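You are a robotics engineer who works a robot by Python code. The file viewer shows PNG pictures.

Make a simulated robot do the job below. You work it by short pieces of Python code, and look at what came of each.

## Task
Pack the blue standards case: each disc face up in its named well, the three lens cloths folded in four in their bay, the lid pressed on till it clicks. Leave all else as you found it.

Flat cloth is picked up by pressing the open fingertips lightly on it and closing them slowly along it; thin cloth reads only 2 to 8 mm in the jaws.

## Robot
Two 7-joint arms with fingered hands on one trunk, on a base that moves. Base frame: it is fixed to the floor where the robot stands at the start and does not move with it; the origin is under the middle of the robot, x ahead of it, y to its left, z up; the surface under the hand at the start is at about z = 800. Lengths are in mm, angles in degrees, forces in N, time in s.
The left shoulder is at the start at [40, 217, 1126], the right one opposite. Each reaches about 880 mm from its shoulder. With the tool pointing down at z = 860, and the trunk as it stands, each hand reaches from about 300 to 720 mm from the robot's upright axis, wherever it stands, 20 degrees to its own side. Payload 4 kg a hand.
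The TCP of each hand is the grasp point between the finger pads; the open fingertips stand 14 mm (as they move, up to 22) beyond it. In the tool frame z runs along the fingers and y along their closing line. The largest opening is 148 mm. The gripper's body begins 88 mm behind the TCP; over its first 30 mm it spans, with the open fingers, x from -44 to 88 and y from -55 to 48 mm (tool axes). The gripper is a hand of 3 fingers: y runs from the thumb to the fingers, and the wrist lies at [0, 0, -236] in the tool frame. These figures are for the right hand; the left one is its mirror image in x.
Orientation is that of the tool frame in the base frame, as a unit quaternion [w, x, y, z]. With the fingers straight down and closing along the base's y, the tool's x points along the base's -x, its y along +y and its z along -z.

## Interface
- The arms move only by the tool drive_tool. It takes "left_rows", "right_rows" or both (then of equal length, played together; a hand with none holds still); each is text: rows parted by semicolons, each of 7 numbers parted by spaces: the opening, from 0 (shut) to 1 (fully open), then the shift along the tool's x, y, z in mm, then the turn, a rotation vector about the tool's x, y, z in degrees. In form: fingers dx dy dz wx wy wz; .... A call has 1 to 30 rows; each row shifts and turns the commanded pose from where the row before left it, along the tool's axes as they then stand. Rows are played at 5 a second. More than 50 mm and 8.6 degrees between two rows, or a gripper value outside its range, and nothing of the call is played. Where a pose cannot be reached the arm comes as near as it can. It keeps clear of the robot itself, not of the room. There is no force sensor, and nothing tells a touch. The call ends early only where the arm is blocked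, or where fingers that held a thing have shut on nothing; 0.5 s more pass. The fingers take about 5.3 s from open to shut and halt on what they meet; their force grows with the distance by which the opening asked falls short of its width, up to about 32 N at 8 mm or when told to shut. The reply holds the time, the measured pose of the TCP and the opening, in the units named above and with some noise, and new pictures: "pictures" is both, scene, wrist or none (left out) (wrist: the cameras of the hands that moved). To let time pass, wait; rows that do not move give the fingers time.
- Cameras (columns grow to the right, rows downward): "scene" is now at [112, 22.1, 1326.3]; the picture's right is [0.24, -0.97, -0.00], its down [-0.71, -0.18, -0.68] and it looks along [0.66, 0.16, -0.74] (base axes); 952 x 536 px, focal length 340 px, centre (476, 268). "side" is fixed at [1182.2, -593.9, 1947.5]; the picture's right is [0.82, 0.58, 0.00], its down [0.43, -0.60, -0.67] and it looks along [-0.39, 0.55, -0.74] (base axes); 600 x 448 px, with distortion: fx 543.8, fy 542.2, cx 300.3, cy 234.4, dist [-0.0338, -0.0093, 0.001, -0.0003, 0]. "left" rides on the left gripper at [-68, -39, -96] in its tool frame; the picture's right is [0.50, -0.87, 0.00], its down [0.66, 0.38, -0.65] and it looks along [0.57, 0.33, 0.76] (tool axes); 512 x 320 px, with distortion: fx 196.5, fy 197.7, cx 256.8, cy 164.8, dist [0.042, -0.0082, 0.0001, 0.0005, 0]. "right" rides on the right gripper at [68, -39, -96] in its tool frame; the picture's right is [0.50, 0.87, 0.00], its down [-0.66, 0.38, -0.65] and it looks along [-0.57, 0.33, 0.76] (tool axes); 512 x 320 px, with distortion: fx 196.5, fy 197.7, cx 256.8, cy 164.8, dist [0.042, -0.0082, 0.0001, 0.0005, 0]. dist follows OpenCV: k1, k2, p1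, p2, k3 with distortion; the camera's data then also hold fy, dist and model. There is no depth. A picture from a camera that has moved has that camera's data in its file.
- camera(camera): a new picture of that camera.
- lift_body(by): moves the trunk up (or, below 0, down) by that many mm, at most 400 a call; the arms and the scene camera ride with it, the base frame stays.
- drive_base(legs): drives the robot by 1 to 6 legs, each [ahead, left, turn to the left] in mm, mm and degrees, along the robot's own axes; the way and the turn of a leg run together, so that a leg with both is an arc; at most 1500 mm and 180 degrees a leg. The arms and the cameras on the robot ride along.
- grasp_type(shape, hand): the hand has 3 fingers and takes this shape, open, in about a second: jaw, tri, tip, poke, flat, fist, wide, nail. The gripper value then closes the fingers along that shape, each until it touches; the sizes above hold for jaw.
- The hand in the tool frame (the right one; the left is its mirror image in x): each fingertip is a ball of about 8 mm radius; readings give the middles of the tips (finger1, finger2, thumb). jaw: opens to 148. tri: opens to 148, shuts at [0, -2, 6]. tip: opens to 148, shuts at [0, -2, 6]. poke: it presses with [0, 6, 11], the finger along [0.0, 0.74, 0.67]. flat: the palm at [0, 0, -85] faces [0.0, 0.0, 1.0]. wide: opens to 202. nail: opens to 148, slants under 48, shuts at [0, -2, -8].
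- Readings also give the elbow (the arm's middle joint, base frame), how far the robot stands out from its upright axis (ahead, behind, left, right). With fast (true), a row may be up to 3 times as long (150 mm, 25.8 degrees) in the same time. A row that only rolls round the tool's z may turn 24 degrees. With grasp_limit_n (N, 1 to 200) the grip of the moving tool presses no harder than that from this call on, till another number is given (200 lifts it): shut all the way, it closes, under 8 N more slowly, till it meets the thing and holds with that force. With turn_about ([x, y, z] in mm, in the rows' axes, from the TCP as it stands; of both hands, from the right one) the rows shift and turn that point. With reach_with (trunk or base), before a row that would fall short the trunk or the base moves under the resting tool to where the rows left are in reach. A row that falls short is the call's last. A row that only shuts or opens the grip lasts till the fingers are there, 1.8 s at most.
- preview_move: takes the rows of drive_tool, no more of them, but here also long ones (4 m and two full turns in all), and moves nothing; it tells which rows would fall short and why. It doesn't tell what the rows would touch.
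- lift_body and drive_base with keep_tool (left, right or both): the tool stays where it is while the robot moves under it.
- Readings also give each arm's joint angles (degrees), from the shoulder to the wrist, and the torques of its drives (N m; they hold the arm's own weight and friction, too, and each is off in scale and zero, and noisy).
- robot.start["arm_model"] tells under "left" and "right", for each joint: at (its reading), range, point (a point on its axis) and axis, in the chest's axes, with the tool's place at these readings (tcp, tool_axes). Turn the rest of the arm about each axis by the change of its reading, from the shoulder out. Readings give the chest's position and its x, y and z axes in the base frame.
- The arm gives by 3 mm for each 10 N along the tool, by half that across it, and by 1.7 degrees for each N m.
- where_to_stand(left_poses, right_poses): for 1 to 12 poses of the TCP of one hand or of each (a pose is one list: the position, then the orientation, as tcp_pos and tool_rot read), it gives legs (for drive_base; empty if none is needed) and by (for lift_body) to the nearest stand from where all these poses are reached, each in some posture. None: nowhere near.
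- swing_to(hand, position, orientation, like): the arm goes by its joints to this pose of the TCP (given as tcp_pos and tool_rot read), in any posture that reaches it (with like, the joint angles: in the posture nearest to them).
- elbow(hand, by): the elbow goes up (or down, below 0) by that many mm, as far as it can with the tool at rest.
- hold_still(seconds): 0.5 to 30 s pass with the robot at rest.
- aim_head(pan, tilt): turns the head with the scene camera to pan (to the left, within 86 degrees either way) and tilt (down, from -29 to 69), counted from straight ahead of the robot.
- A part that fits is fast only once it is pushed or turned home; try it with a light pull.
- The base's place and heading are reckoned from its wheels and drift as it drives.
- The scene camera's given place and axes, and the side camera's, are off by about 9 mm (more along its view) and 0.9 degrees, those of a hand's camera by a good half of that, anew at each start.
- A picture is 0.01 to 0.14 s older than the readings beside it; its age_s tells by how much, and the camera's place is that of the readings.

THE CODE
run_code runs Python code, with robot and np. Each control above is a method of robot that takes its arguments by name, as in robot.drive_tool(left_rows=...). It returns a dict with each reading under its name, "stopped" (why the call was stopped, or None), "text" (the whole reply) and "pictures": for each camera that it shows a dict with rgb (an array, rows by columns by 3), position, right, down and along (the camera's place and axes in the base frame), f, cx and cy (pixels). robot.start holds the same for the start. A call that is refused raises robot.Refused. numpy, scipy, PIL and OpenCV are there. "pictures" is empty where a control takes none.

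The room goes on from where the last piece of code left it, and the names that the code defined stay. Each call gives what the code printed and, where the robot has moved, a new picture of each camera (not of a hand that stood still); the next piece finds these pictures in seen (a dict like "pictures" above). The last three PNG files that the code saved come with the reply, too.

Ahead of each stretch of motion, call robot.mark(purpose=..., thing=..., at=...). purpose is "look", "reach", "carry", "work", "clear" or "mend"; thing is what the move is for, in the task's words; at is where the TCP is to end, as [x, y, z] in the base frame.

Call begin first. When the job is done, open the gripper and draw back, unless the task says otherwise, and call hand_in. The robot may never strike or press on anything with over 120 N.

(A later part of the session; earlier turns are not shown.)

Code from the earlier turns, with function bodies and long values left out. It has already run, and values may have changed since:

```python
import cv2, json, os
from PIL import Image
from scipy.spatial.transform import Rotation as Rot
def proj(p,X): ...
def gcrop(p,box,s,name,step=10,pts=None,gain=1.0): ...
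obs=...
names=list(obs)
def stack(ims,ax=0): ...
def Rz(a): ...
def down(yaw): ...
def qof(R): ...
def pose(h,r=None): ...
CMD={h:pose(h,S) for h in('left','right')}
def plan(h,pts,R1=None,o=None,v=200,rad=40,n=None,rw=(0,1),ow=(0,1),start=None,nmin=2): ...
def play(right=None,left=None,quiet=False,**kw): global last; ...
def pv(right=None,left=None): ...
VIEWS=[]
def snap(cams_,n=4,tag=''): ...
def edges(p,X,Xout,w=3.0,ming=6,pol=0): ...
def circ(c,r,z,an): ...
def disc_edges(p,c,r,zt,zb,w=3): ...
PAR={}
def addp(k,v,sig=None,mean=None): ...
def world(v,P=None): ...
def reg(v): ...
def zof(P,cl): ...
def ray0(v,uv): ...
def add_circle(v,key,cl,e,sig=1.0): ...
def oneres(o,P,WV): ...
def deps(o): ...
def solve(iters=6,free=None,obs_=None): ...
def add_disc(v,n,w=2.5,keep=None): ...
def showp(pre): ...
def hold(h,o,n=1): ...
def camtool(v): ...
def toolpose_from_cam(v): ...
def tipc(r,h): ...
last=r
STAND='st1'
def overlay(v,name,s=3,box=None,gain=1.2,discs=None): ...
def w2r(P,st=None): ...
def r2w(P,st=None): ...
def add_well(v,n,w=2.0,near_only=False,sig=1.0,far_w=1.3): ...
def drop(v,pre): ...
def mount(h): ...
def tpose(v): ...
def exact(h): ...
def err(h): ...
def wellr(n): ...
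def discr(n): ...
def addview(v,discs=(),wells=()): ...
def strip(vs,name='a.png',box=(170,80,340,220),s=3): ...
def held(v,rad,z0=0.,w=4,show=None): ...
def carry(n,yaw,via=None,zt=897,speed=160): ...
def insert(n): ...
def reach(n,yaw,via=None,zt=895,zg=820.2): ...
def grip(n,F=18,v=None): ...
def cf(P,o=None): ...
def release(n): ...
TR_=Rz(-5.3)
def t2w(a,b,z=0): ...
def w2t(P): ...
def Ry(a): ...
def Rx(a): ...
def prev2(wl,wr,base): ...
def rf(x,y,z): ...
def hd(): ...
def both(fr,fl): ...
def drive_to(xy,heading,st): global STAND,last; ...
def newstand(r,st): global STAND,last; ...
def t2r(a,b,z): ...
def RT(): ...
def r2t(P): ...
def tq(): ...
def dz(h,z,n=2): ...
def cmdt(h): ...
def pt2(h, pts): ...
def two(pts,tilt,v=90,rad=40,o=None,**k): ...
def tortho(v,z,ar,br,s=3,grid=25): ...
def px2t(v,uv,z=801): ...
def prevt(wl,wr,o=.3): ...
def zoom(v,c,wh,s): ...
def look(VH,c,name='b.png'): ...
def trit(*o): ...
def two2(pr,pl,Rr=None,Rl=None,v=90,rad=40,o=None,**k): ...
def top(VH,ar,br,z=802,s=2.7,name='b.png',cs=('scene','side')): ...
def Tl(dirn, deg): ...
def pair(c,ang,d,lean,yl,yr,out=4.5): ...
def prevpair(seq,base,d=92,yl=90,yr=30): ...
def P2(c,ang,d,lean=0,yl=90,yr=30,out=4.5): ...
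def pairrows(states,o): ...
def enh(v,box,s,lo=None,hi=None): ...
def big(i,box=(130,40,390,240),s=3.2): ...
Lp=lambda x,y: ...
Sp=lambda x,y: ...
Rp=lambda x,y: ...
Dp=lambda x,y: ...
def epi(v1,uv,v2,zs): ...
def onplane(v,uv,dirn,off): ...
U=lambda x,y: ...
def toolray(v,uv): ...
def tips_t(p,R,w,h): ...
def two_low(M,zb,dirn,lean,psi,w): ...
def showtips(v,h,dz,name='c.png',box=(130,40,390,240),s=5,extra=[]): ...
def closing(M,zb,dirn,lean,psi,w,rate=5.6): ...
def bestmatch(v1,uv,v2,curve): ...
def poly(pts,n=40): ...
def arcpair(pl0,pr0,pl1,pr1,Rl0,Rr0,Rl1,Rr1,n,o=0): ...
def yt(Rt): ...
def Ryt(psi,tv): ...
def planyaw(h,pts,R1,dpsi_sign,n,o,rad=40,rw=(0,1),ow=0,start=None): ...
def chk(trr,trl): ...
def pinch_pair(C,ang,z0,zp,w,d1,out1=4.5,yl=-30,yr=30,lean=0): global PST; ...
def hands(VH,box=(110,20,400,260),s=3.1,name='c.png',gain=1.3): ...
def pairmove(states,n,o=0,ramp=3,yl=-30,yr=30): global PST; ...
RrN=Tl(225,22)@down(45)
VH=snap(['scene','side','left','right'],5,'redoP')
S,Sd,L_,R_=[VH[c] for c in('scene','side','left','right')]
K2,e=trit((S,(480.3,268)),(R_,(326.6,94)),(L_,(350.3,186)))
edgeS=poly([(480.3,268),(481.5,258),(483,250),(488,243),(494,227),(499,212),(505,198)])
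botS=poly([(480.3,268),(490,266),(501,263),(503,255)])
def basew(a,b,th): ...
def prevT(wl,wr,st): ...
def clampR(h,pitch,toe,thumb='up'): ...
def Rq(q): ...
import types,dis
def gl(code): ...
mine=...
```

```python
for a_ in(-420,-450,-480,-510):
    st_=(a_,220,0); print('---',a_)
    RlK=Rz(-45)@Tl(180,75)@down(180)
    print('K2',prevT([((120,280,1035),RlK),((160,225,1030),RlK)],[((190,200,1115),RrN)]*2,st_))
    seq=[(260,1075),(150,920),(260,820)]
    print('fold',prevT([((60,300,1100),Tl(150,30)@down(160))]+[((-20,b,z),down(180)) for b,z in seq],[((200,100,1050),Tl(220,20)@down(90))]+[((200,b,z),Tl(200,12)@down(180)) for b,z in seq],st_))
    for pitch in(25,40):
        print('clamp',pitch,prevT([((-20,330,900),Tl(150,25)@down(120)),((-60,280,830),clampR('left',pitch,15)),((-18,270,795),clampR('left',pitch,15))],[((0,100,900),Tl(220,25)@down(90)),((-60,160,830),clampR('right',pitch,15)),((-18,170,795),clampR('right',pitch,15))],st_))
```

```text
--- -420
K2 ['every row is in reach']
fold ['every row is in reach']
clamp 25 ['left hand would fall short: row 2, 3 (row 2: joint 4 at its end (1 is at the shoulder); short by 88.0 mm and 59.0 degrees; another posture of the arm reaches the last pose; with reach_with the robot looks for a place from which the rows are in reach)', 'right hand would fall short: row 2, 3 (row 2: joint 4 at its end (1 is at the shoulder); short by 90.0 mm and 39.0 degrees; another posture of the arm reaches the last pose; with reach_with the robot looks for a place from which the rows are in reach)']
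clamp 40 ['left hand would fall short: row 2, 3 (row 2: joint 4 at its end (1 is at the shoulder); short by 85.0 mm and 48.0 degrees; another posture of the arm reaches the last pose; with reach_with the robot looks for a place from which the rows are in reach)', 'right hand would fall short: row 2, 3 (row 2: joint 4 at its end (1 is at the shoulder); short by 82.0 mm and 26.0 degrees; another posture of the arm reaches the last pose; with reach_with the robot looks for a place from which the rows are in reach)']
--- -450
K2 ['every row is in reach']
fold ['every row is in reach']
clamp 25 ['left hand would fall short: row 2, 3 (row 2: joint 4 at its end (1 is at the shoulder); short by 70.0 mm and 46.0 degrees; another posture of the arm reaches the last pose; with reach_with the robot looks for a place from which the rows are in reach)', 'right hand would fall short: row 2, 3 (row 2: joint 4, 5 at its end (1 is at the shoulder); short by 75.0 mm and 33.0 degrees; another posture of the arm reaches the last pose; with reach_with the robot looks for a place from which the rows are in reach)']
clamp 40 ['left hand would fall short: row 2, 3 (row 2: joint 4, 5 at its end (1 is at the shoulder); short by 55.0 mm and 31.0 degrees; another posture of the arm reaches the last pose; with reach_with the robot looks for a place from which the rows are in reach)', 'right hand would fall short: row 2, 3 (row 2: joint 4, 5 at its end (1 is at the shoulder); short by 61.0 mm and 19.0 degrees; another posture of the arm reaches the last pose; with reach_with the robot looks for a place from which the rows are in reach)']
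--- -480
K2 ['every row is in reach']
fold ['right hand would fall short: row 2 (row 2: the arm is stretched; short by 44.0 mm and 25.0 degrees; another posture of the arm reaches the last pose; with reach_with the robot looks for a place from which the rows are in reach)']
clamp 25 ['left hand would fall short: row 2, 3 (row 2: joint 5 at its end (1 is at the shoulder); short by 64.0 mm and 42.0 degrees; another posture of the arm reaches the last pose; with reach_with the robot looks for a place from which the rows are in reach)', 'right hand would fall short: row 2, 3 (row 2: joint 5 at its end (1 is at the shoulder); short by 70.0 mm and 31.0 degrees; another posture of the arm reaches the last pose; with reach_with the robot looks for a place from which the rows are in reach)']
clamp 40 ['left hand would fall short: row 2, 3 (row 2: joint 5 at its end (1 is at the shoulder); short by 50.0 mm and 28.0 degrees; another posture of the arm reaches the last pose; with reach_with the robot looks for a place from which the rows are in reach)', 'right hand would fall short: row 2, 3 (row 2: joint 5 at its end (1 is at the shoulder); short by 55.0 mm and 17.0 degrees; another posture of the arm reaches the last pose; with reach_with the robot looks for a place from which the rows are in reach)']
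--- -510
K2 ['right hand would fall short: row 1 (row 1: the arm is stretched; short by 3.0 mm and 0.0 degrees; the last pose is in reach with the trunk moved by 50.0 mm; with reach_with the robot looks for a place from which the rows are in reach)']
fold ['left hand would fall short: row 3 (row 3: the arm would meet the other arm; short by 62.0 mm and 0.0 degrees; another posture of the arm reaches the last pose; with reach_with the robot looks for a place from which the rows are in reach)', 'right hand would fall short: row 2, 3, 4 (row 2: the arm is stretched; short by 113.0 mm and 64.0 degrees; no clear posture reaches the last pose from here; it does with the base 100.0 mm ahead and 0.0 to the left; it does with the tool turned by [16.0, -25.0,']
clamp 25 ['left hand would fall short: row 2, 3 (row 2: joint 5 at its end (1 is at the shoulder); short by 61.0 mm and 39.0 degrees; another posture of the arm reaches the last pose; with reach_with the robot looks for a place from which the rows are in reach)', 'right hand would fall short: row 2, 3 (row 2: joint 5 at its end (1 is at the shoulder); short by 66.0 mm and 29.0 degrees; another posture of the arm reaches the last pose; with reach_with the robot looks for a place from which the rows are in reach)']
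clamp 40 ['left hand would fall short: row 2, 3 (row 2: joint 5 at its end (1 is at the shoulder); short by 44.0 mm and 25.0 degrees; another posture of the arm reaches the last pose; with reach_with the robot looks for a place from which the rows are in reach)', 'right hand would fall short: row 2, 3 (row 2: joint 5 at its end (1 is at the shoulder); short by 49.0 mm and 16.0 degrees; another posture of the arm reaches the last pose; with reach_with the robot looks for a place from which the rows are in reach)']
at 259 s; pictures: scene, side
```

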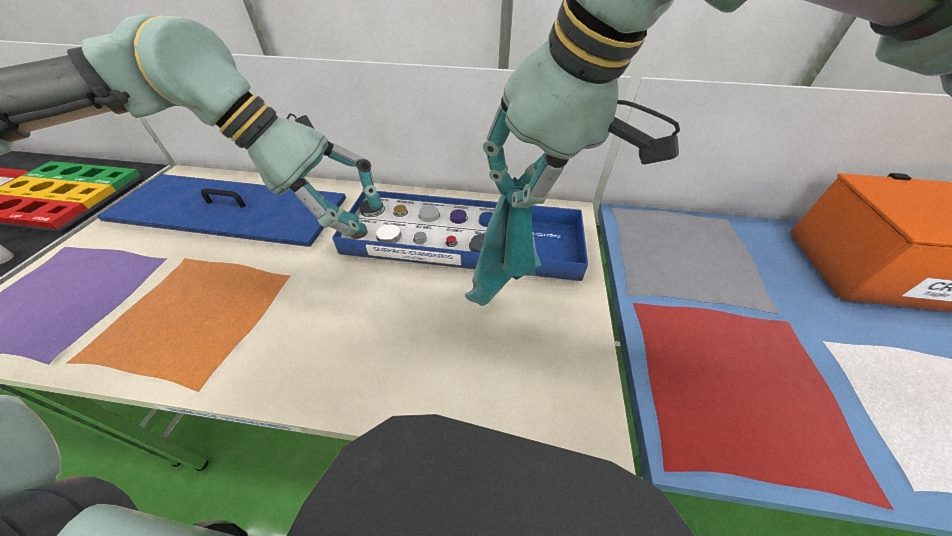

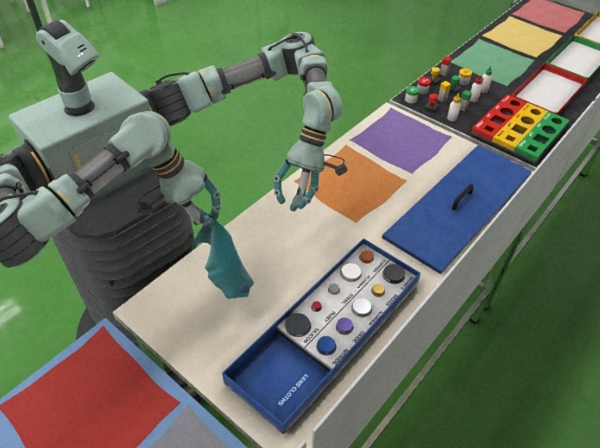

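```python
AM=robot.start['arm_model']
print(type(AM),AM.keys() if isinstance(AM,dict) else '')
print(AM['right']); print(AM['left']); print(last['text'])
```

```text
<class 'dict'> dict_keys(['left', 'right'])
{'at': [110.28, 29.97, -94.96, 109.54, -106.48, 108.03, 134.04], 'range': [[-66.0, 170.0], [-23.0, 147.0], [-147.0, 147.0], [2.0, 144.0], [-164.0, 164.0], [-164.0, 164.0], [-172.0, 172.0]], 'point': [[34.7, -147.1, 0.9], [34.7, -217.3, 0.9], [123.5, -272.0, 34.1], [345.8, -373.9, 114.6], [391.3, -292.2, 123.0], [428.4, -107.0, 120.6], [428.9, -106.8, 65.6]], 'axis': [[0.0, -1.0, -0.0006], [0.351, 0.0006, -0.9364], [0.8112, -0.4998, 0.3037], [-0.3092, 0.0743, 0.9481], [0.1965, 0.9804, -0.0127], [-0.5984, 0.6236, -0.5031], [0.0087, 0.0037, -1.0]], 'slides': [False, False, False, False, False, False, False], 'tcp': [430.4, -106.1, -115.0], 'tool_axes': [[-1.0, -0.0013, -0.0087], [-0.0013, 1.0, 0.0037], [0.0087, 0.0037, -1.0]]}
{'at': [101.84, 44.61, -92.6, 90.02, -121.25, 117.54, -83.86], 'range': [[-66.0, 170.0], [-23.0, 147.0], [-147.0, 147.0], [2.0, 144.0], [-164.0, 164.0], [-164.0, 164.0], [-172.0, 172.0]], 'point': [[34.7, 145.7, 1.1], [34.7, 215.8, 1.1], [110.9, 292.8, 17.5], [309.8, 450.9, 58.9], [392.5, 408.8, 72.5], [523.8, 274.4, 91.8], [524.3, 274.5, 36.8]], 'axis': [[0.0, -1.0, -0.0006], [-0.2097, -0.0006, 0.9778], [-0.696, -0.7022, -0.1497], [0.1784, 0.0329, -0.9834], [-0.6953, 0.7114, -0.1024], [0.0875, 0.8608, 0.5014], [-0.009, -0.0005, 1.0]], 'slides': [False, False, False, False, False, False, False], 'tcp': [526.0, 274.6, -143.8], 'tool_axes': [[-1.0, -0.0007, -0.009], [-0.0007, 1.0, 0.0005], [0.009, 0.0005, -1.0]]}
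time: 257.3
left_tcp_pos: [634.3, 156.2, 1019.7]
left_tool_rot: [-0.077, -0.326, 0.896, -0.292]
left_grip_width: 37.2
left_shape: jaw
left_fingertips: [[-22.8, 12.9, 6.2], [21.7, 13.3, 5.8], [-0.5, -26.0, 5.5]]
left_joint angles: [121.9, 69.9, -112.7, 109.4, -77.9, 77.2, -26.9]
left_joint torques: [12.12, -6.56, 6.67, -2.23, 0.23, -0.2, -0.05]
left_elbow: [413.0, 480.0, 1192.0]
right_tcp_pos: [574.5, -59.2, 1115.2]
right_tool_rot: [0.179, -0.333, 0.924, 0.062]
right_grip_width: 0.0
right_shape: jaw
right_fingertips: [[5.9, 4.0, 5.9], [-7.9, 3.8, 5.8], [0.0, -10.0, 6.9]]
right_joint angles: [112.8, 15.7, -77.4, 104.4, -110.9, 103.2, 99.6]
right_joint torques: [15.56, -0.25, 5.24, -4.06, -0.5, -0.32, 0.2]
right_elbow: [439.0, -379.0, 1267.0]
left joints allow a turn about the tool's z of: [140.0, -200.0]
right joints allow a turn about the tool's z of: [100.0, -270.0]
trunk travel left (down, up): [-292.0, 214.0]
robot x, y, heading: [135.4, -24.5, -11.3]
stands out: [540.0, 280.0, 620.0, 340.0]
chest position: [138.4, -24.2, 1120.7]
chest axes: [[0.9806, -0.196, -0.004], [0.196, 0.9806, -0.0017], [0.0043, 0.0009, 1.0]]
head pan, tilt: [13.9, 47.0]
at 259 s; pictures: none, as the robot has not moved
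```

```python
from scipy.optimize import least_squares
def fk(h,qj):
    m=AM[h]; Rm=np.eye(3); t=np.zeros(3); pts=[]
    for i in range(7):
        ax=np.array(m['axis'][i]); ax=ax/np.linalg.norm(ax); pt=np.array(m['point'][i]); pts.append(Rm@pt+t)
        Ri=Rot.from_rotvec(ax*np.radians(qj[i]-m['at'][i])).as_matrix()
        t=t+Rm@(pt-Ri@pt); Rm=Rm@Ri
    A=np.array(m['tool_axes']).T
    return Rm@np.array(m['tcp'])+t,Rm@A,np.array(pts)
ch=np.array(last['chest position']); CA=np.array(last['chest axes']).T
for h in('left','right'):
    p_,R_2,_=fk(h,last[h+'_joint angles']); print(np.round(CA@p_+ch-pose(h)[0],1),np.round(np.degrees(Rot.from_matrix((CA@R_2).T@pose(h)[1]).magnitude()),2))
def scan(a_,dz,toe,pitch,b0=220,thumb='up'):
    st_=(a_,b0,0); z=-dz
    pl_=np.array([-18,b0+50,795+z]); pr_=np.array([-18,b0-50,795+z]); Rl_=clampR('left',pitch,toe,thumb); Rr_=clampR('right',pitch,toe,thumb)
    o=prevT([((20,b0+140,920+z),Tl(130,25)@down(60 if thumb=='up' else -60)),(pl_-50*Rl_[:,2],Rl_),(pl_,Rl_)],[((20,b0-140,920+z),Tl(230,25)@down(110 if thumb=='up' else 200)),(pr_-50*Rr_[:,2],Rr_),(pr_,Rr_)],st_)
    return 'ok' if 'every row' in o[0] else '|'.join(l[:5]+':'+l.split('(row')[1][3:22] for l in o if 'fall short' in l)
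for a_ in(-440,-480):
    for dz in(0,-120):
        for toe in(30,45,60):
            print(a_,dz,toe,[scan(a_,dz,toe,pt_) for pt_ in(15,30,45)])
```

```text
[-5.2  0.4  2.9] 0.28
[-5.7  0.5  2.5] 0.31
-440 0 30 ['left : joint 4, 5 at its |right: joint 4, 5 at its ', 'left : joint 4, 5 at its |right: joint 4, 5 at its ', 'left : joint 4, 5 at its |right: joint 4, 5 at its ']
-440 0 45 ['left : joint 4, 5 at its |right: joint 4, 5 at its ', 'left : joint 4, 5 at its |right: joint 4, 5 at its ', 'left : joint 4, 5 at its |right: joint 4, 5 at its ']
-440 0 60 ['ok', 'ok', 'ok']
-440 -120 30 ['left : joint 4 at its end|right: joint 4 at its end', 'left : joint 4 at its end|right: joint 4 at its end', 'left : joint 4 at its end|right: joint 4 at its end']
-440 -120 45 ['left : joint 4 at its end|right: joint 4 at its end', 'left : joint 4 at its end|right: joint 4 at its end', 'left : joint 4 at its end|right: joint 4 at its end']
-440 -120 60 ['ok', 'ok', 'ok']
-480 0 30 ['left : joint 5 at its end|right: joint 5 at its end', 'left : joint 5 at its end|right: joint 5 at its end', 'left : joint 5 at its end|right: joint 5 at its end']
-480 0 45 ['ok', 'left : joint 5 at its end|right: joint 5 at its end', 'left : joint 5 at its end|right: joint 5 at its end']
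-480 0 60 ['ok', 'ok', 'ok']
-480 -120 30 ['left : joint 4 at its end|right: joint 4 at its end', 'left : joint 4 at its end|right: joint 4 at its end', 'left : joint 4 at its end|right: joint 4 at its end']
-480 -120 45 ['left : joint 4, 5 at its |right: joint 4 at its end', 'left : joint 4, 5 at its |right: joint 4 at its end', 'ok']
-480 -120 60 ['ok', 'ok', 'ok']
at 259 s; pictures: scene, side
```

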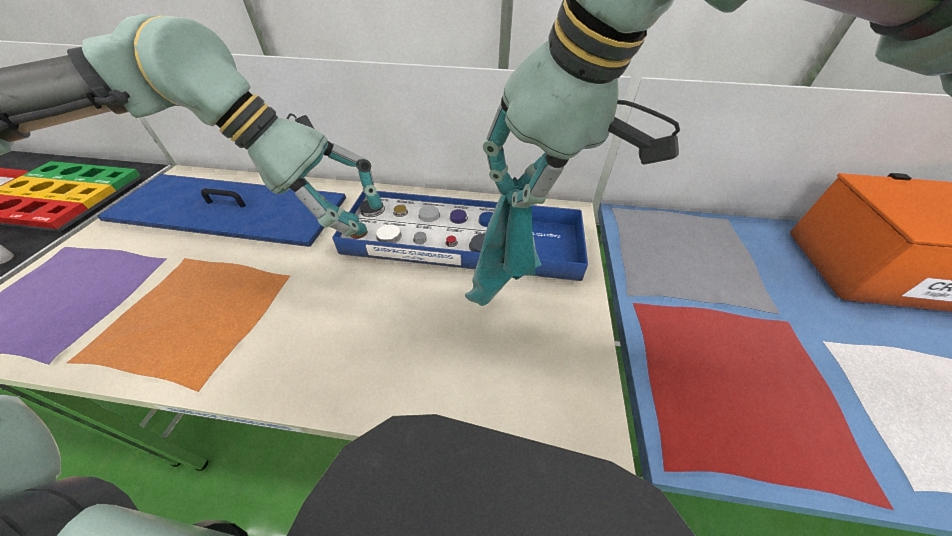

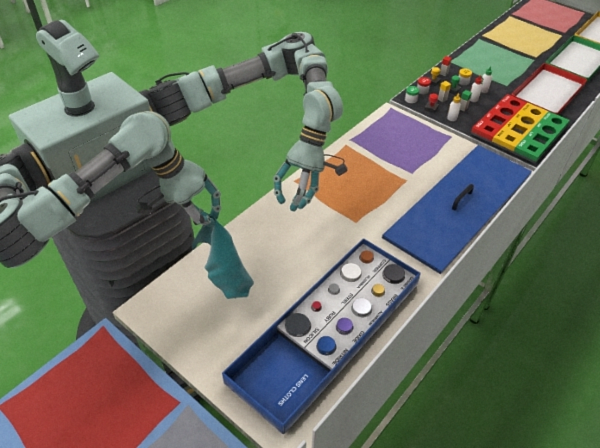

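```python
def clampR(h,pitch,toe):
    return Rz(-toe if h=='left' else toe)@Tl(180,90-pitch)@down(30 if h=='left' else 150)
def hangR(h,lean,out):
    return Ry(-lean)@Tl(90 if h=='left' else 270,out)@down(30 if h=='left' else 150)
for a_ in(-420,-445,-470):
  for toe in(50,55,60):
    b0=225; st_=(a_,b0,0); res=[]
    for pitch in(15,25,35):
        pl_=np.array([-18,b0+48,803.]); pr_=np.array([-18,b0-48,803.]); Rl_=clampR('left',pitch,toe); Rr_=clampR('right',pitch,toe)
        wl=[((-20,b0+60,880),down(0)),((-50,b0+130,870),Tl(120,40)@down(-20)),(pl_-55*Rl_[:,2],Rl_),(pl_,Rl_),(pl_+[30,0,120],hangR('left',30,45)),(pl_+[100,0,270],hangR('left',10,32))]
        wr=[((200,b0+20,900),Tl(200,12)@down(180)),((20,b0-130,890),Tl(240,35)@down(200)),(pr_-55*Rr_[:,2],Rr_),(pr_,Rr_),(pr_+[30,0,120],hangR('right',30,45)),(pr_+[100,0,270],hangR('right',10,32))]
        o=prevT(wl,wr,st_); res.append('ok' if 'every row' in o[0] else '|'.join(l[:5]+':'+l.split('(row')[1][:26] for l in o if 'fall short' in l))
    print(a_,toe,res)
for st_ in((-254,200,-6),(-254,140,0),(-254,170,0)):
    seq=[(250,1080,10),(400,1035,20),(510,925,28),(388,848,25)]
    print(st_,prevT([((a,188,z),hangR('left',ln,32)) for a,z,ln in seq],[((a,90,z),hangR('right',ln,32)) for a,z,ln in seq],st_))
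```

```text
-420 50 ['left : 3: joint 4 at its end (1 ', 'left : 3: joint 4 at its end (1 ', 'left : 3: joint 4 at its end (1 |right: 3: joint 4, 5 at its end ']
-420 55 ['left : 3: joint 4 at its end (1 ', 'left : 3: joint 4 at its end (1 ', 'left : 3: joint 4 at its end (1 ']
-420 60 ['ok', 'ok', 'ok']
-445 50 ['ok', 'ok', 'left : 4: joint 5 at its end (1 |right: 4: joint 5 at its end (1 ']
-445 55 ['ok', 'ok', 'ok']
-445 60 ['ok', 'ok', 'ok']
-470 50 ['ok', 'ok', 'ok']
-470 55 ['ok', 'ok', 'ok']
-470 60 ['ok', 'ok', 'ok']
(-254, 200, -6) ['right hand would fall short: row 3 (row 3: the arm is stretched; short by 14.0 mm and 1.0 degrees; another posture of the arm reaches the last pose; with reach_with the robot looks for a place from which the rows are in reach)']
(-254, 140, 0) ['every row is in reach']
(-254, 170, 0) ['every row is in reach']
at 259 s; pictures: scene, side
```

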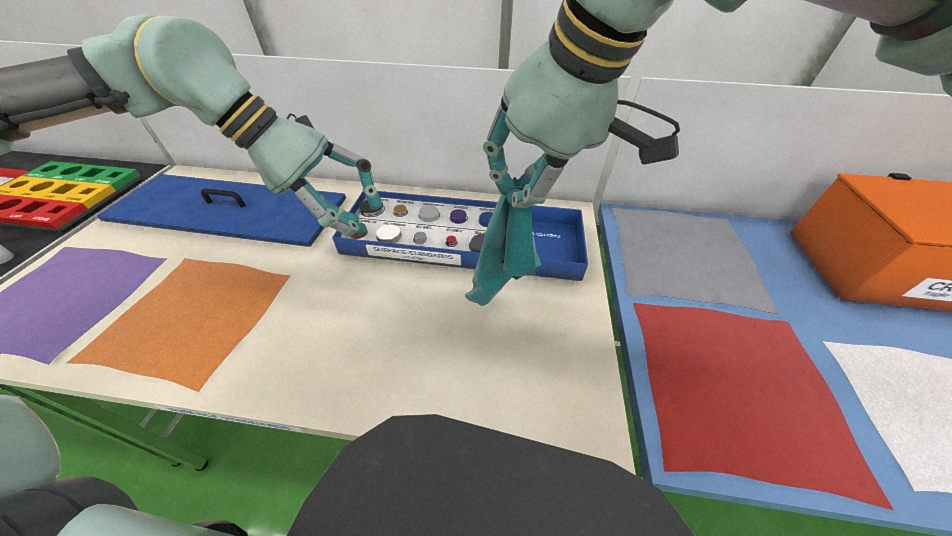

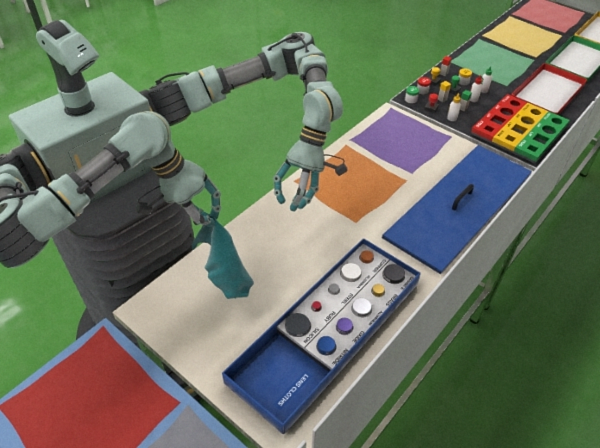

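```python
def drive_to(xy,heading,st,**kw):
    global last,STAND
    b=last['robot x, y, heading']; tgt=w2r(np.r_[xy[:2],0])[:2]; th=heading-PAR[STAND][2]-b[2]
    d=Rz(-b[2]-th/2)[:2,:2]@(tgt-b[:2])/np.sinc(np.radians(th/2)/np.pi)
    r=robot.drive_base(legs=[[float(d[0]),float(d[1]),float(th)]],**kw); print('leg',d,th,'wanted',tgt,'got',r['robot x, y, heading'],r['stopped'])
    newstand(r,st); return r
robot.mark(purpose='mend',thing='teal lens cloth',at=[float(x) for x in t2r(163,222,1030)])
r=drive_to(t2w(-455,215,0),-5.3,'st4',keep_tool='right')
print(r['time'],cmdt('left'),cmdt('right'))
VH=snap(['scene','side','left','right'],5,'st4')
overlay(VH['scene'],'a.png',s=3,box=(150,120,650,420))
Image.fromarray(stack([zoom(VH['scene'],(190,200,1000),(130,165),6),zoom(VH['side'],(190,200,1000),(100,120),8)],1)).save('b.png')
```

```text
leg [-205.2    8.6] 6.089315690289413 wanted [-66.4  13.5] got [-69.5, 14.0, -5.2] None
263.7 [   1.7  488.9 1019.6] [ 191.2  199.5 1114.6]
scene box (503, 102) s 6
side box (163, 192) s 8
at 264 s; pictures: scene, left, side, a.png, b.png
```

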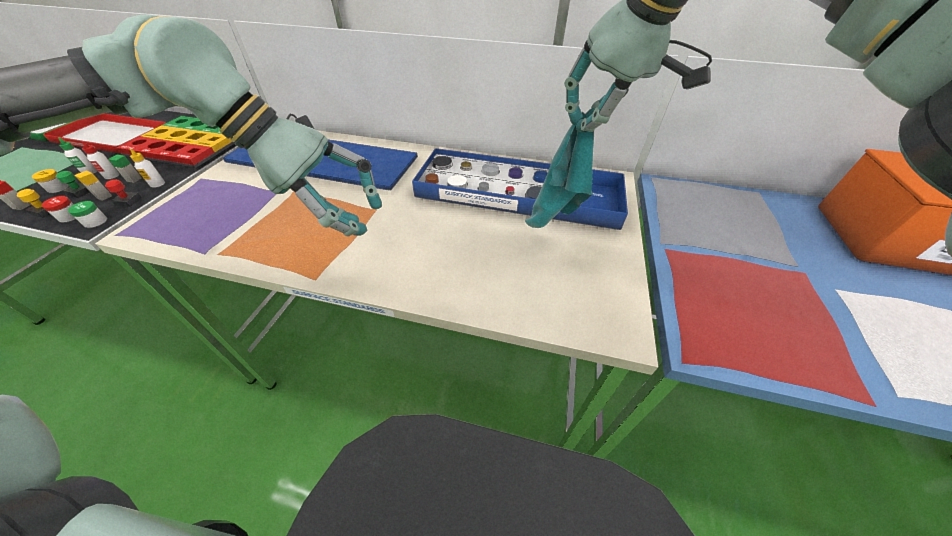

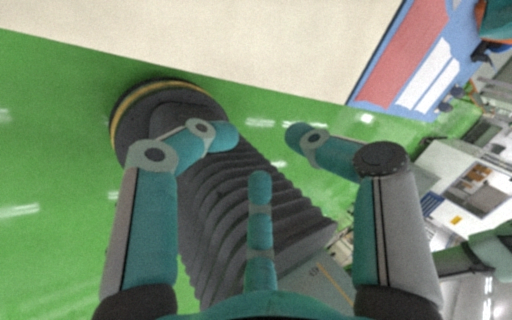

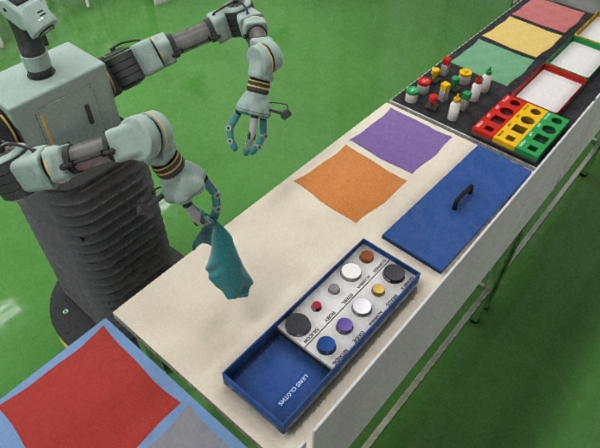

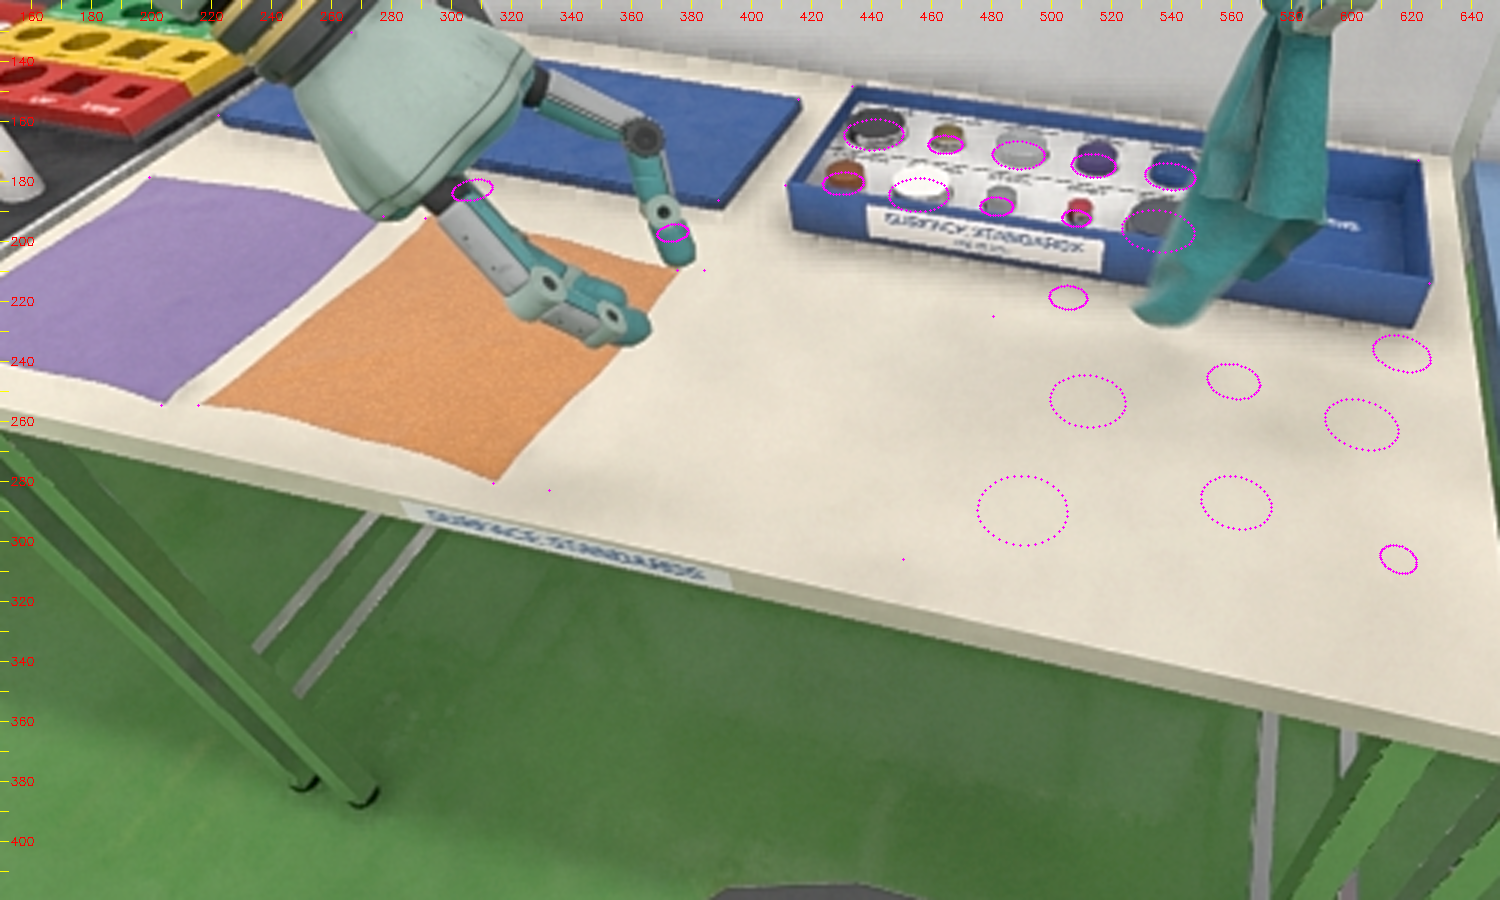

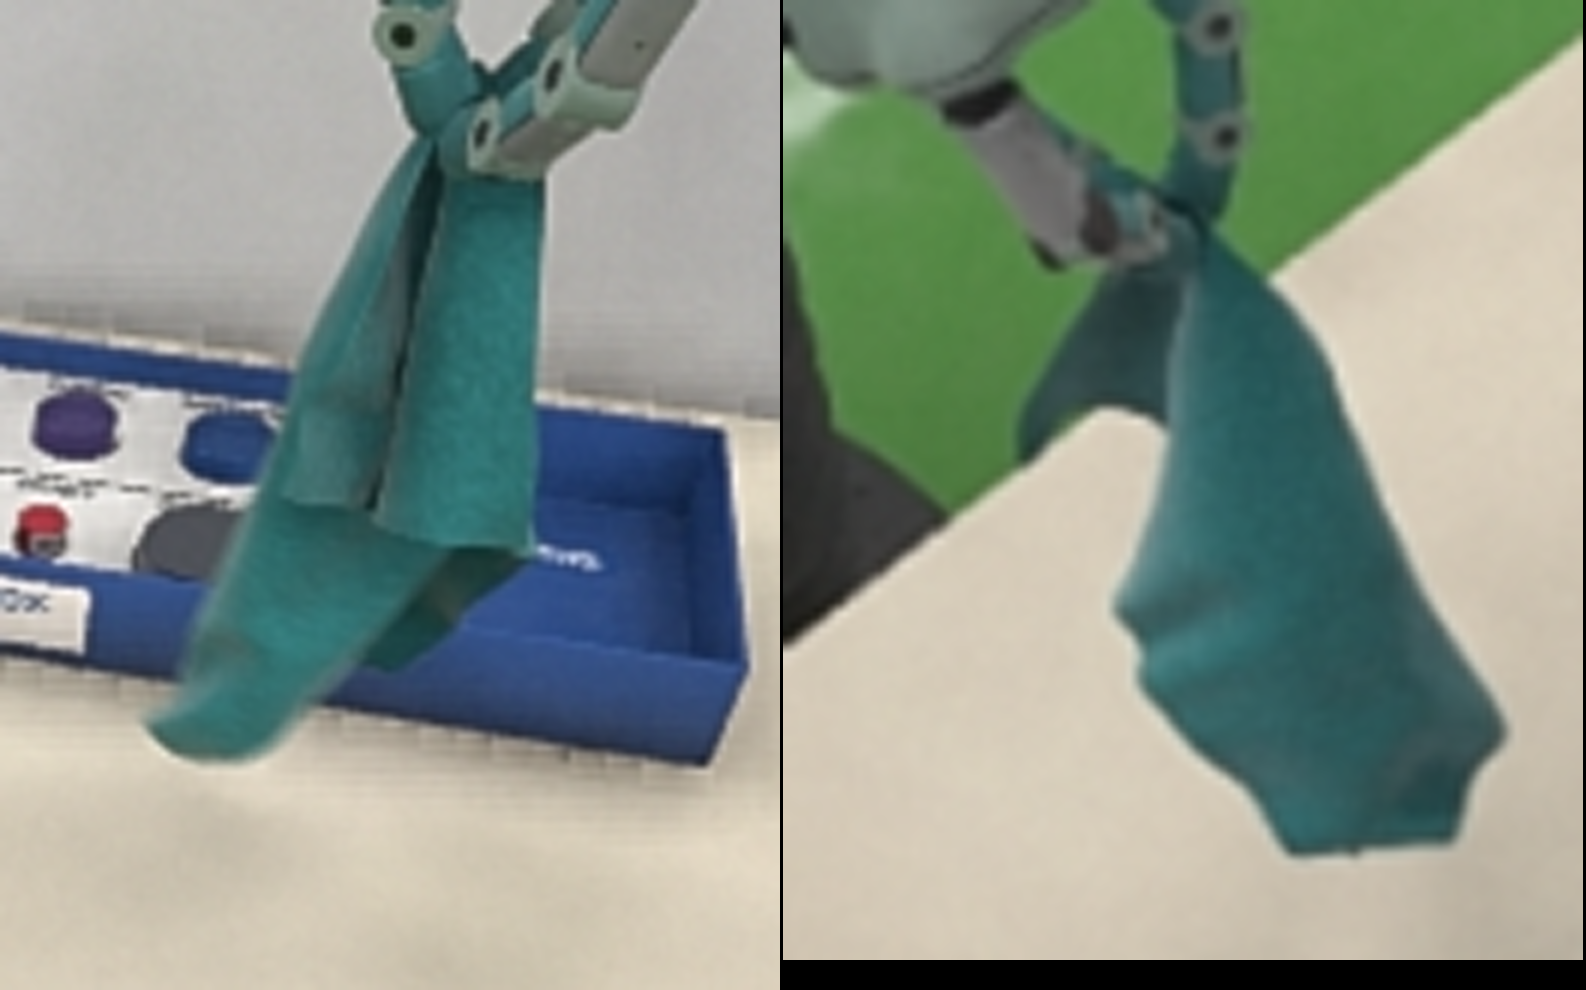

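```python
from scipy.ndimage import map_coordinates,gaussian_filter1d
def lm(n): return np.r_[PAR['p_'+n],zof(PAR,obs[n][0])]
print([ (n,np.round(np.r_[w2t(lm(n))[0],lm(n)[2]],1).tolist()) for n in names if 'p_'+n in PAR and n[:3] in('cas','tab','lid')])
def edgepts(v,A,B,n=30,half=3.5,t0=.06,t1=.94):
    q=world(reg(v)); X=A+np.linspace(t0,t1,n)[:,None]*(B-A); uv=proj(q,X); uv2=proj(q,X+(B-A)*1e-3); d=uv2-uv; d/=np.linalg.norm(d,axis=1)[:,None]; nr=np.c_[-d[:,1],d[:,0]]
    im=v['rgb'].astype(float); ts=np.arange(-half,half+.01,.1); out=[]
    for x,u,dd_,nn_ in zip(X,uv,d,nr):
        if not(6<u[0]<im.shape[1]-6 and 6<u[1]<im.shape[0]-6): continue
        pr_=np.mean([np.array([map_coordinates(im[...,c],[(u[1]+k*dd_[1]+ts*nn_[1]),(u[0]+k*dd_[0]+ts*nn_[0])],order=1) for c in range(3)]) for k in(-1.5,0,1.5)],0)
        g=np.linalg.norm(gaussian_filter1d(pr_,5,axis=1,order=1),axis=0); i=g.argmax()
        if 3<i<len(ts)-4 and g[i]>1.2: out.append((x,u+ts[i]*nn_,nn_))
    return out
def LINES():
    Z=799.5
    return dict(front=(t2w(0,20,Z),t2w(0,1150,Z)),right=(t2w(20,0,Z),t2w(540,0,Z)),cfar=(lm('case_fl'),lm('case_fr')),cleft=(lm('case_nl'),lm('case_fl')),cright=(lm('case_nr'),lm('case_fr')),
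                cbot=(lm('case_nl')*[1,1,0]+[0,0,Z],lm('case_nr')*[1,1,0]+[0,0,Z]))
def lineres(v,keys=None,half=3.5):
    q=world(reg(v)); o={}
    for k,(A,B) in LINES().items():
        if keys and k not in keys: continue
        E=edgepts(v,A,B,half=half)
        if len(E)>4: r_=np.array([(u-proj(q,x[None])[0])@n_ for x,u,n_ in E]); o[k]=(len(E),round(float(np.median(r_)),2),round(float(np.median(np.abs(r_-np.median(r_)))),2))
    return o
for i in (69,71,124,144): print(VIEWS[i]['tag'],lineres(VIEWS[i]))
print('now',lineres(VH['scene']))
```

```text
[('tab_nr', [-1.0, 0.6, 799.2]), ('tab_nl', [-0.2, 1197.3, 799.2]), ('case_nl', [349.9, 570.8, 848.6]), ('case_fl', [527.0, 571.9, 848.6]), ('case_nr', [349.3, 49.0, 848.6]), ('case_fr', [529.6, 49.8, 848.6]), ('lid_nr', [364.7, 645.1, 812.0]), ('lid_fr', [554.4, 642.7, 812.0]), ('lid_nl', [376.1, 1179.7, 812.0]), ('lid_fl', [567.4, 1173.9, 812.0])]
discs_done {'front': (12, -1.2, 0.0), 'cfar': (8, -0.7, 0.05), 'cleft': (30, -1.2, 1.55), 'cbot': (16, -0.6, 0.1)}
st2 {'front': (29, -0.8, 0.1), 'right': (30, -1.2, 0.1), 'cfar': (28, -0.25, 0.25), 'cleft': (27, -0.8, 0.3), 'cright': (30, 0.7, 0.2), 'cbot': (29, -0.7, 0.1)}
st3 {'front': (8, 0.1, 0.1), 'right': (30, -0.4, 0.15), 'cfar': (27, -1.0, 0.1), 'cleft': (30, -0.8, 0.2), 'cright': (30, 0.8, 0.6), 'cbot': (26, -1.2, 0.2)}
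bayD2 {'front': (7, 0.6, 0.0), 'right': (30, 0.5, 0.3), 'cfar': (30, -1.0, 0.1), 'cleft': (30, 0.0, 0.1), 'cright': (30, 1.5, 0.1), 'cbot': (30, -1.4, 0.1)}
now {'front': (30, -0.0, 0.1), 'right': (30, 0.3, 0.1), 'cfar': (24, -0.55, 0.15), 'cleft': (30, 0.2, 0.1), 'cright': (30, 1.3, 0.1), 'cbot': (28, -0.9, 0.1)}
at 264 s; pictures: none, as the robot has not moved
```

```python
K2=K2+[1,-.5,-.4]
etop=np.array([.49,-.18,.85]); eside=np.array([.65,-.68,-.35])
G=K2+12*(etop+eside)
RlK=Rz(-48)@Tl(180,74)@down(0); zt=RlK[:,2]; pg=G-6*zt+2*RlK[:,1]
print(RlK.round(2),pg)
trl=planyaw('left',[pg-170*zt+[0,0,-10],pg-45*zt],RlK,-90,14,36/148,rw=(0,.8))
chk(None,trl); print(pv(None,trl+plan('left',[t2r(*pg)],start=trl[-1][1:])))
play(None,trl,fast=True)
VH=snap(['scene','side','left','right'],3,'redoQ')
q=world(reg(VH['left']))
gcrop(VH['left'],(100,0,420,260),4,'c.png',pts=proj(q,np.array([t2w(*K2),t2w(*G),t2w(*(K2+25*etop)),t2w(*(K2+25*eside))])),gain=1.5)
Image.fromarray(stack([zoom(VH['scene'],(160,230,1020),(160,165),5),cv2.resize(VH['right']['rgb'][0:190,180:400],None,fx=4.3,fy=4.3,interpolation=cv2.INTER_CUBIC)],1)).save('b.png'); print(err('left'))
```

```text
[[-0.2  0.7  0.6]
 [ 0.2  0.7 -0.7]
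 [-1.  -0.  -0.3]] [ 160.8  228.5 1029.8]
left max step 24.1 max turn 12.8 14
every row is in reach
left t 269.8 tcp [ 521.6    5.5 1042.2] err [-0.6 -0.1  0. ] [-0.1  0.1 -0.2] w 37.2 tips [[-22.8, 12.9, 6.2], [21.7, 13.3, 5.8], [-0.5, -26.0, 5.5]] q [86, 48, -87, 118, -152, 33, -44]
["left joints allow a turn about the tool's z of: [150.0, -300.0]"]
scene box (470, 99) s 5
[-2.3 -0.2  0. ]
at 270 s; pictures: scene, left, side, c.png, b.png
```

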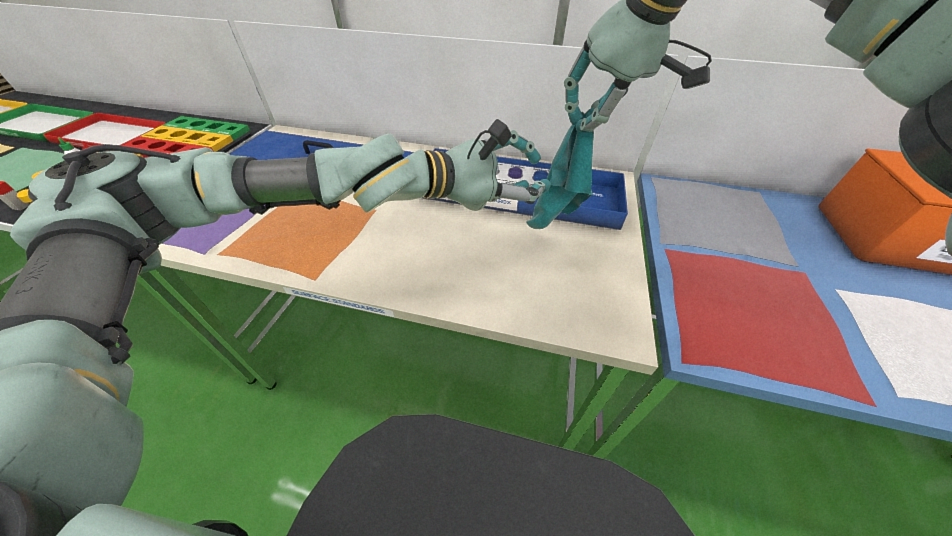

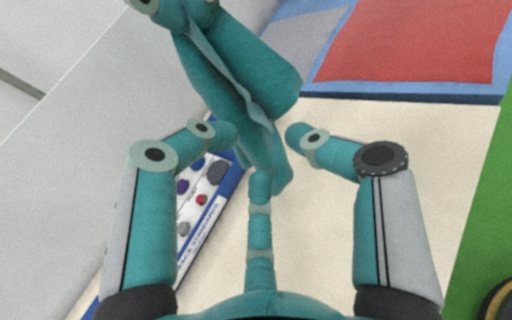

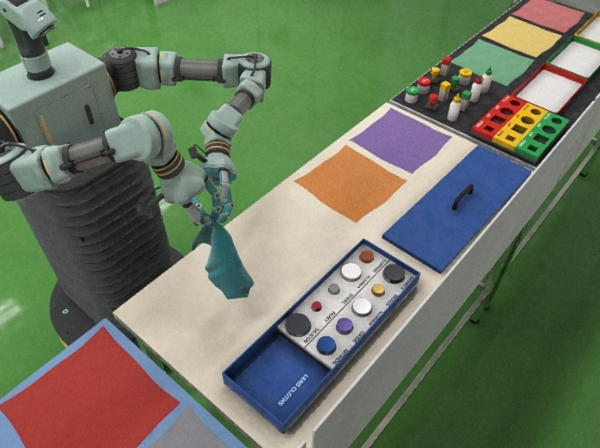

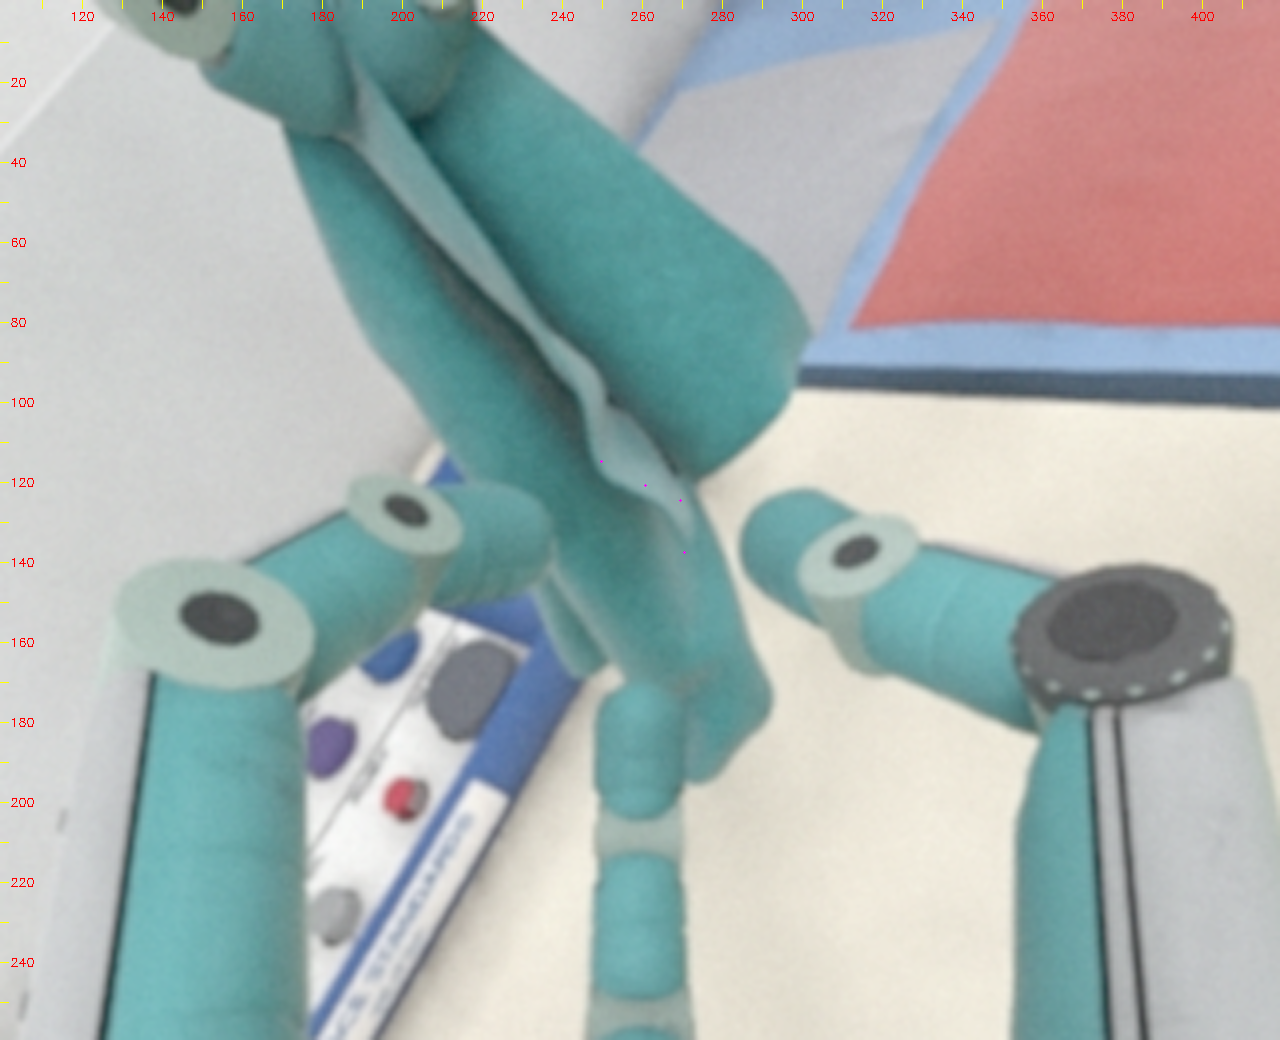

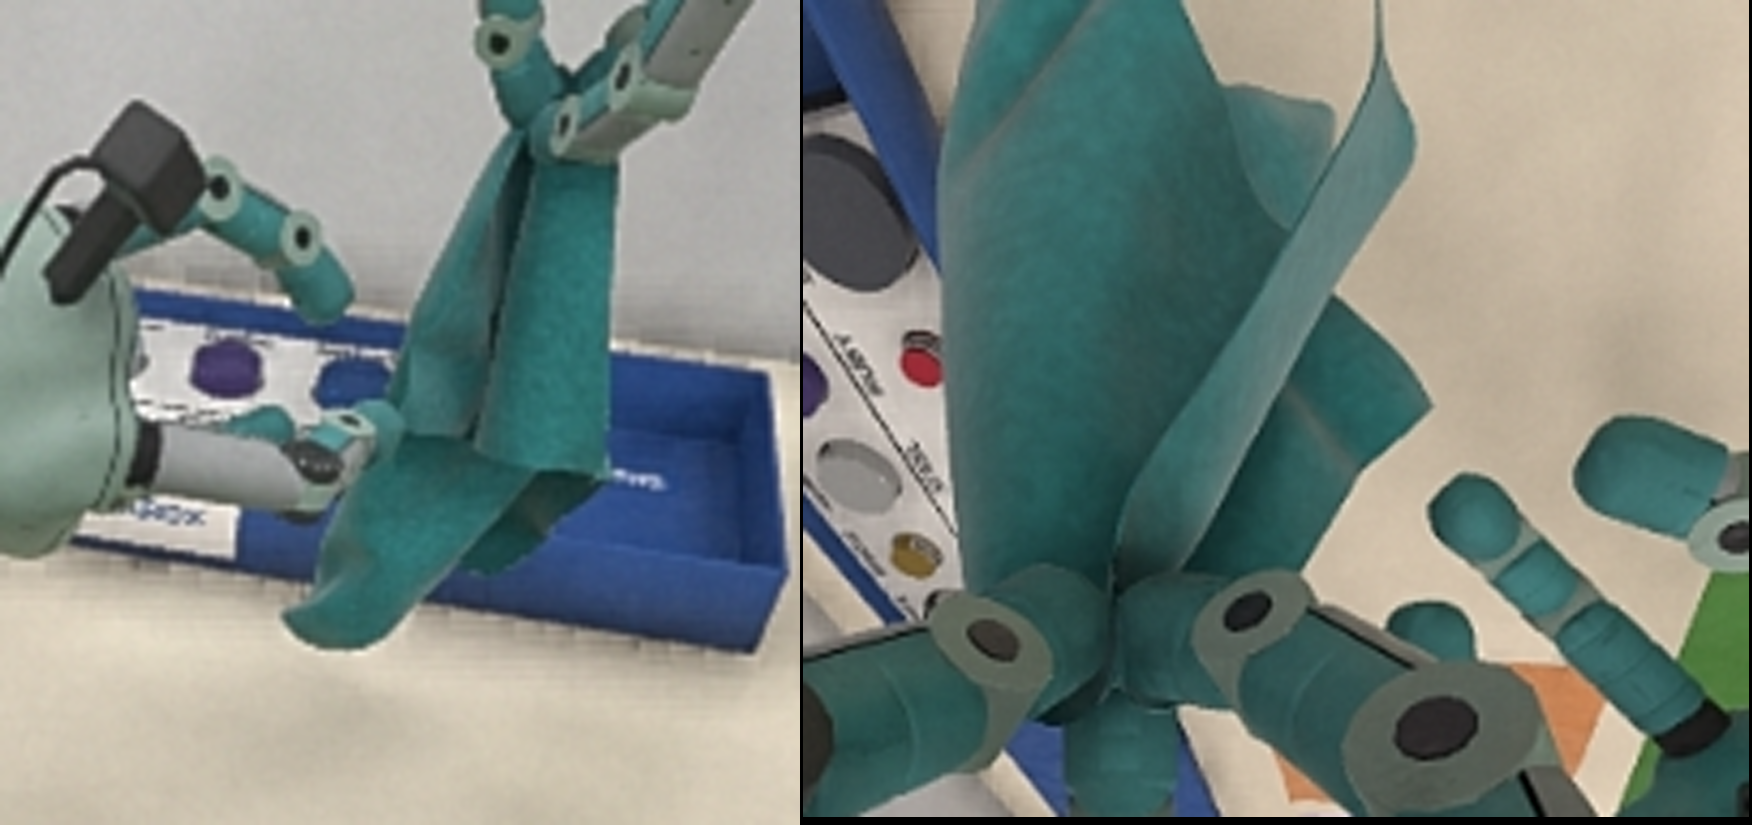

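```python
trl=plan('left',[t2r(*(pg+[1,0,0]))],v=80); trl+=[(0,)+trl[-1][1:]]
play(None,trl,grasp_limit_n=12)
VH=snap(['left','right'],2,'redoR'); hands(VH,box=(130,20,420,240))
```

```text
left t 273.9 tcp [ 548.5  -29.5 1030.2] err [-0.6 -0.4  0.4] [-0.1 -0.  -0.2] w 0.0 tips [[-6.0, 4.7, 7.4], [7.3, 4.5, 7.1], [-0.3, -7.6, 7.3]] q [84, 41, -86, 111, -153, 32, -45]
["left joints allow a turn about the tool's z of: [140.0, -300.0]"]
at 274 s; pictures: scene, left, side, c.png
```

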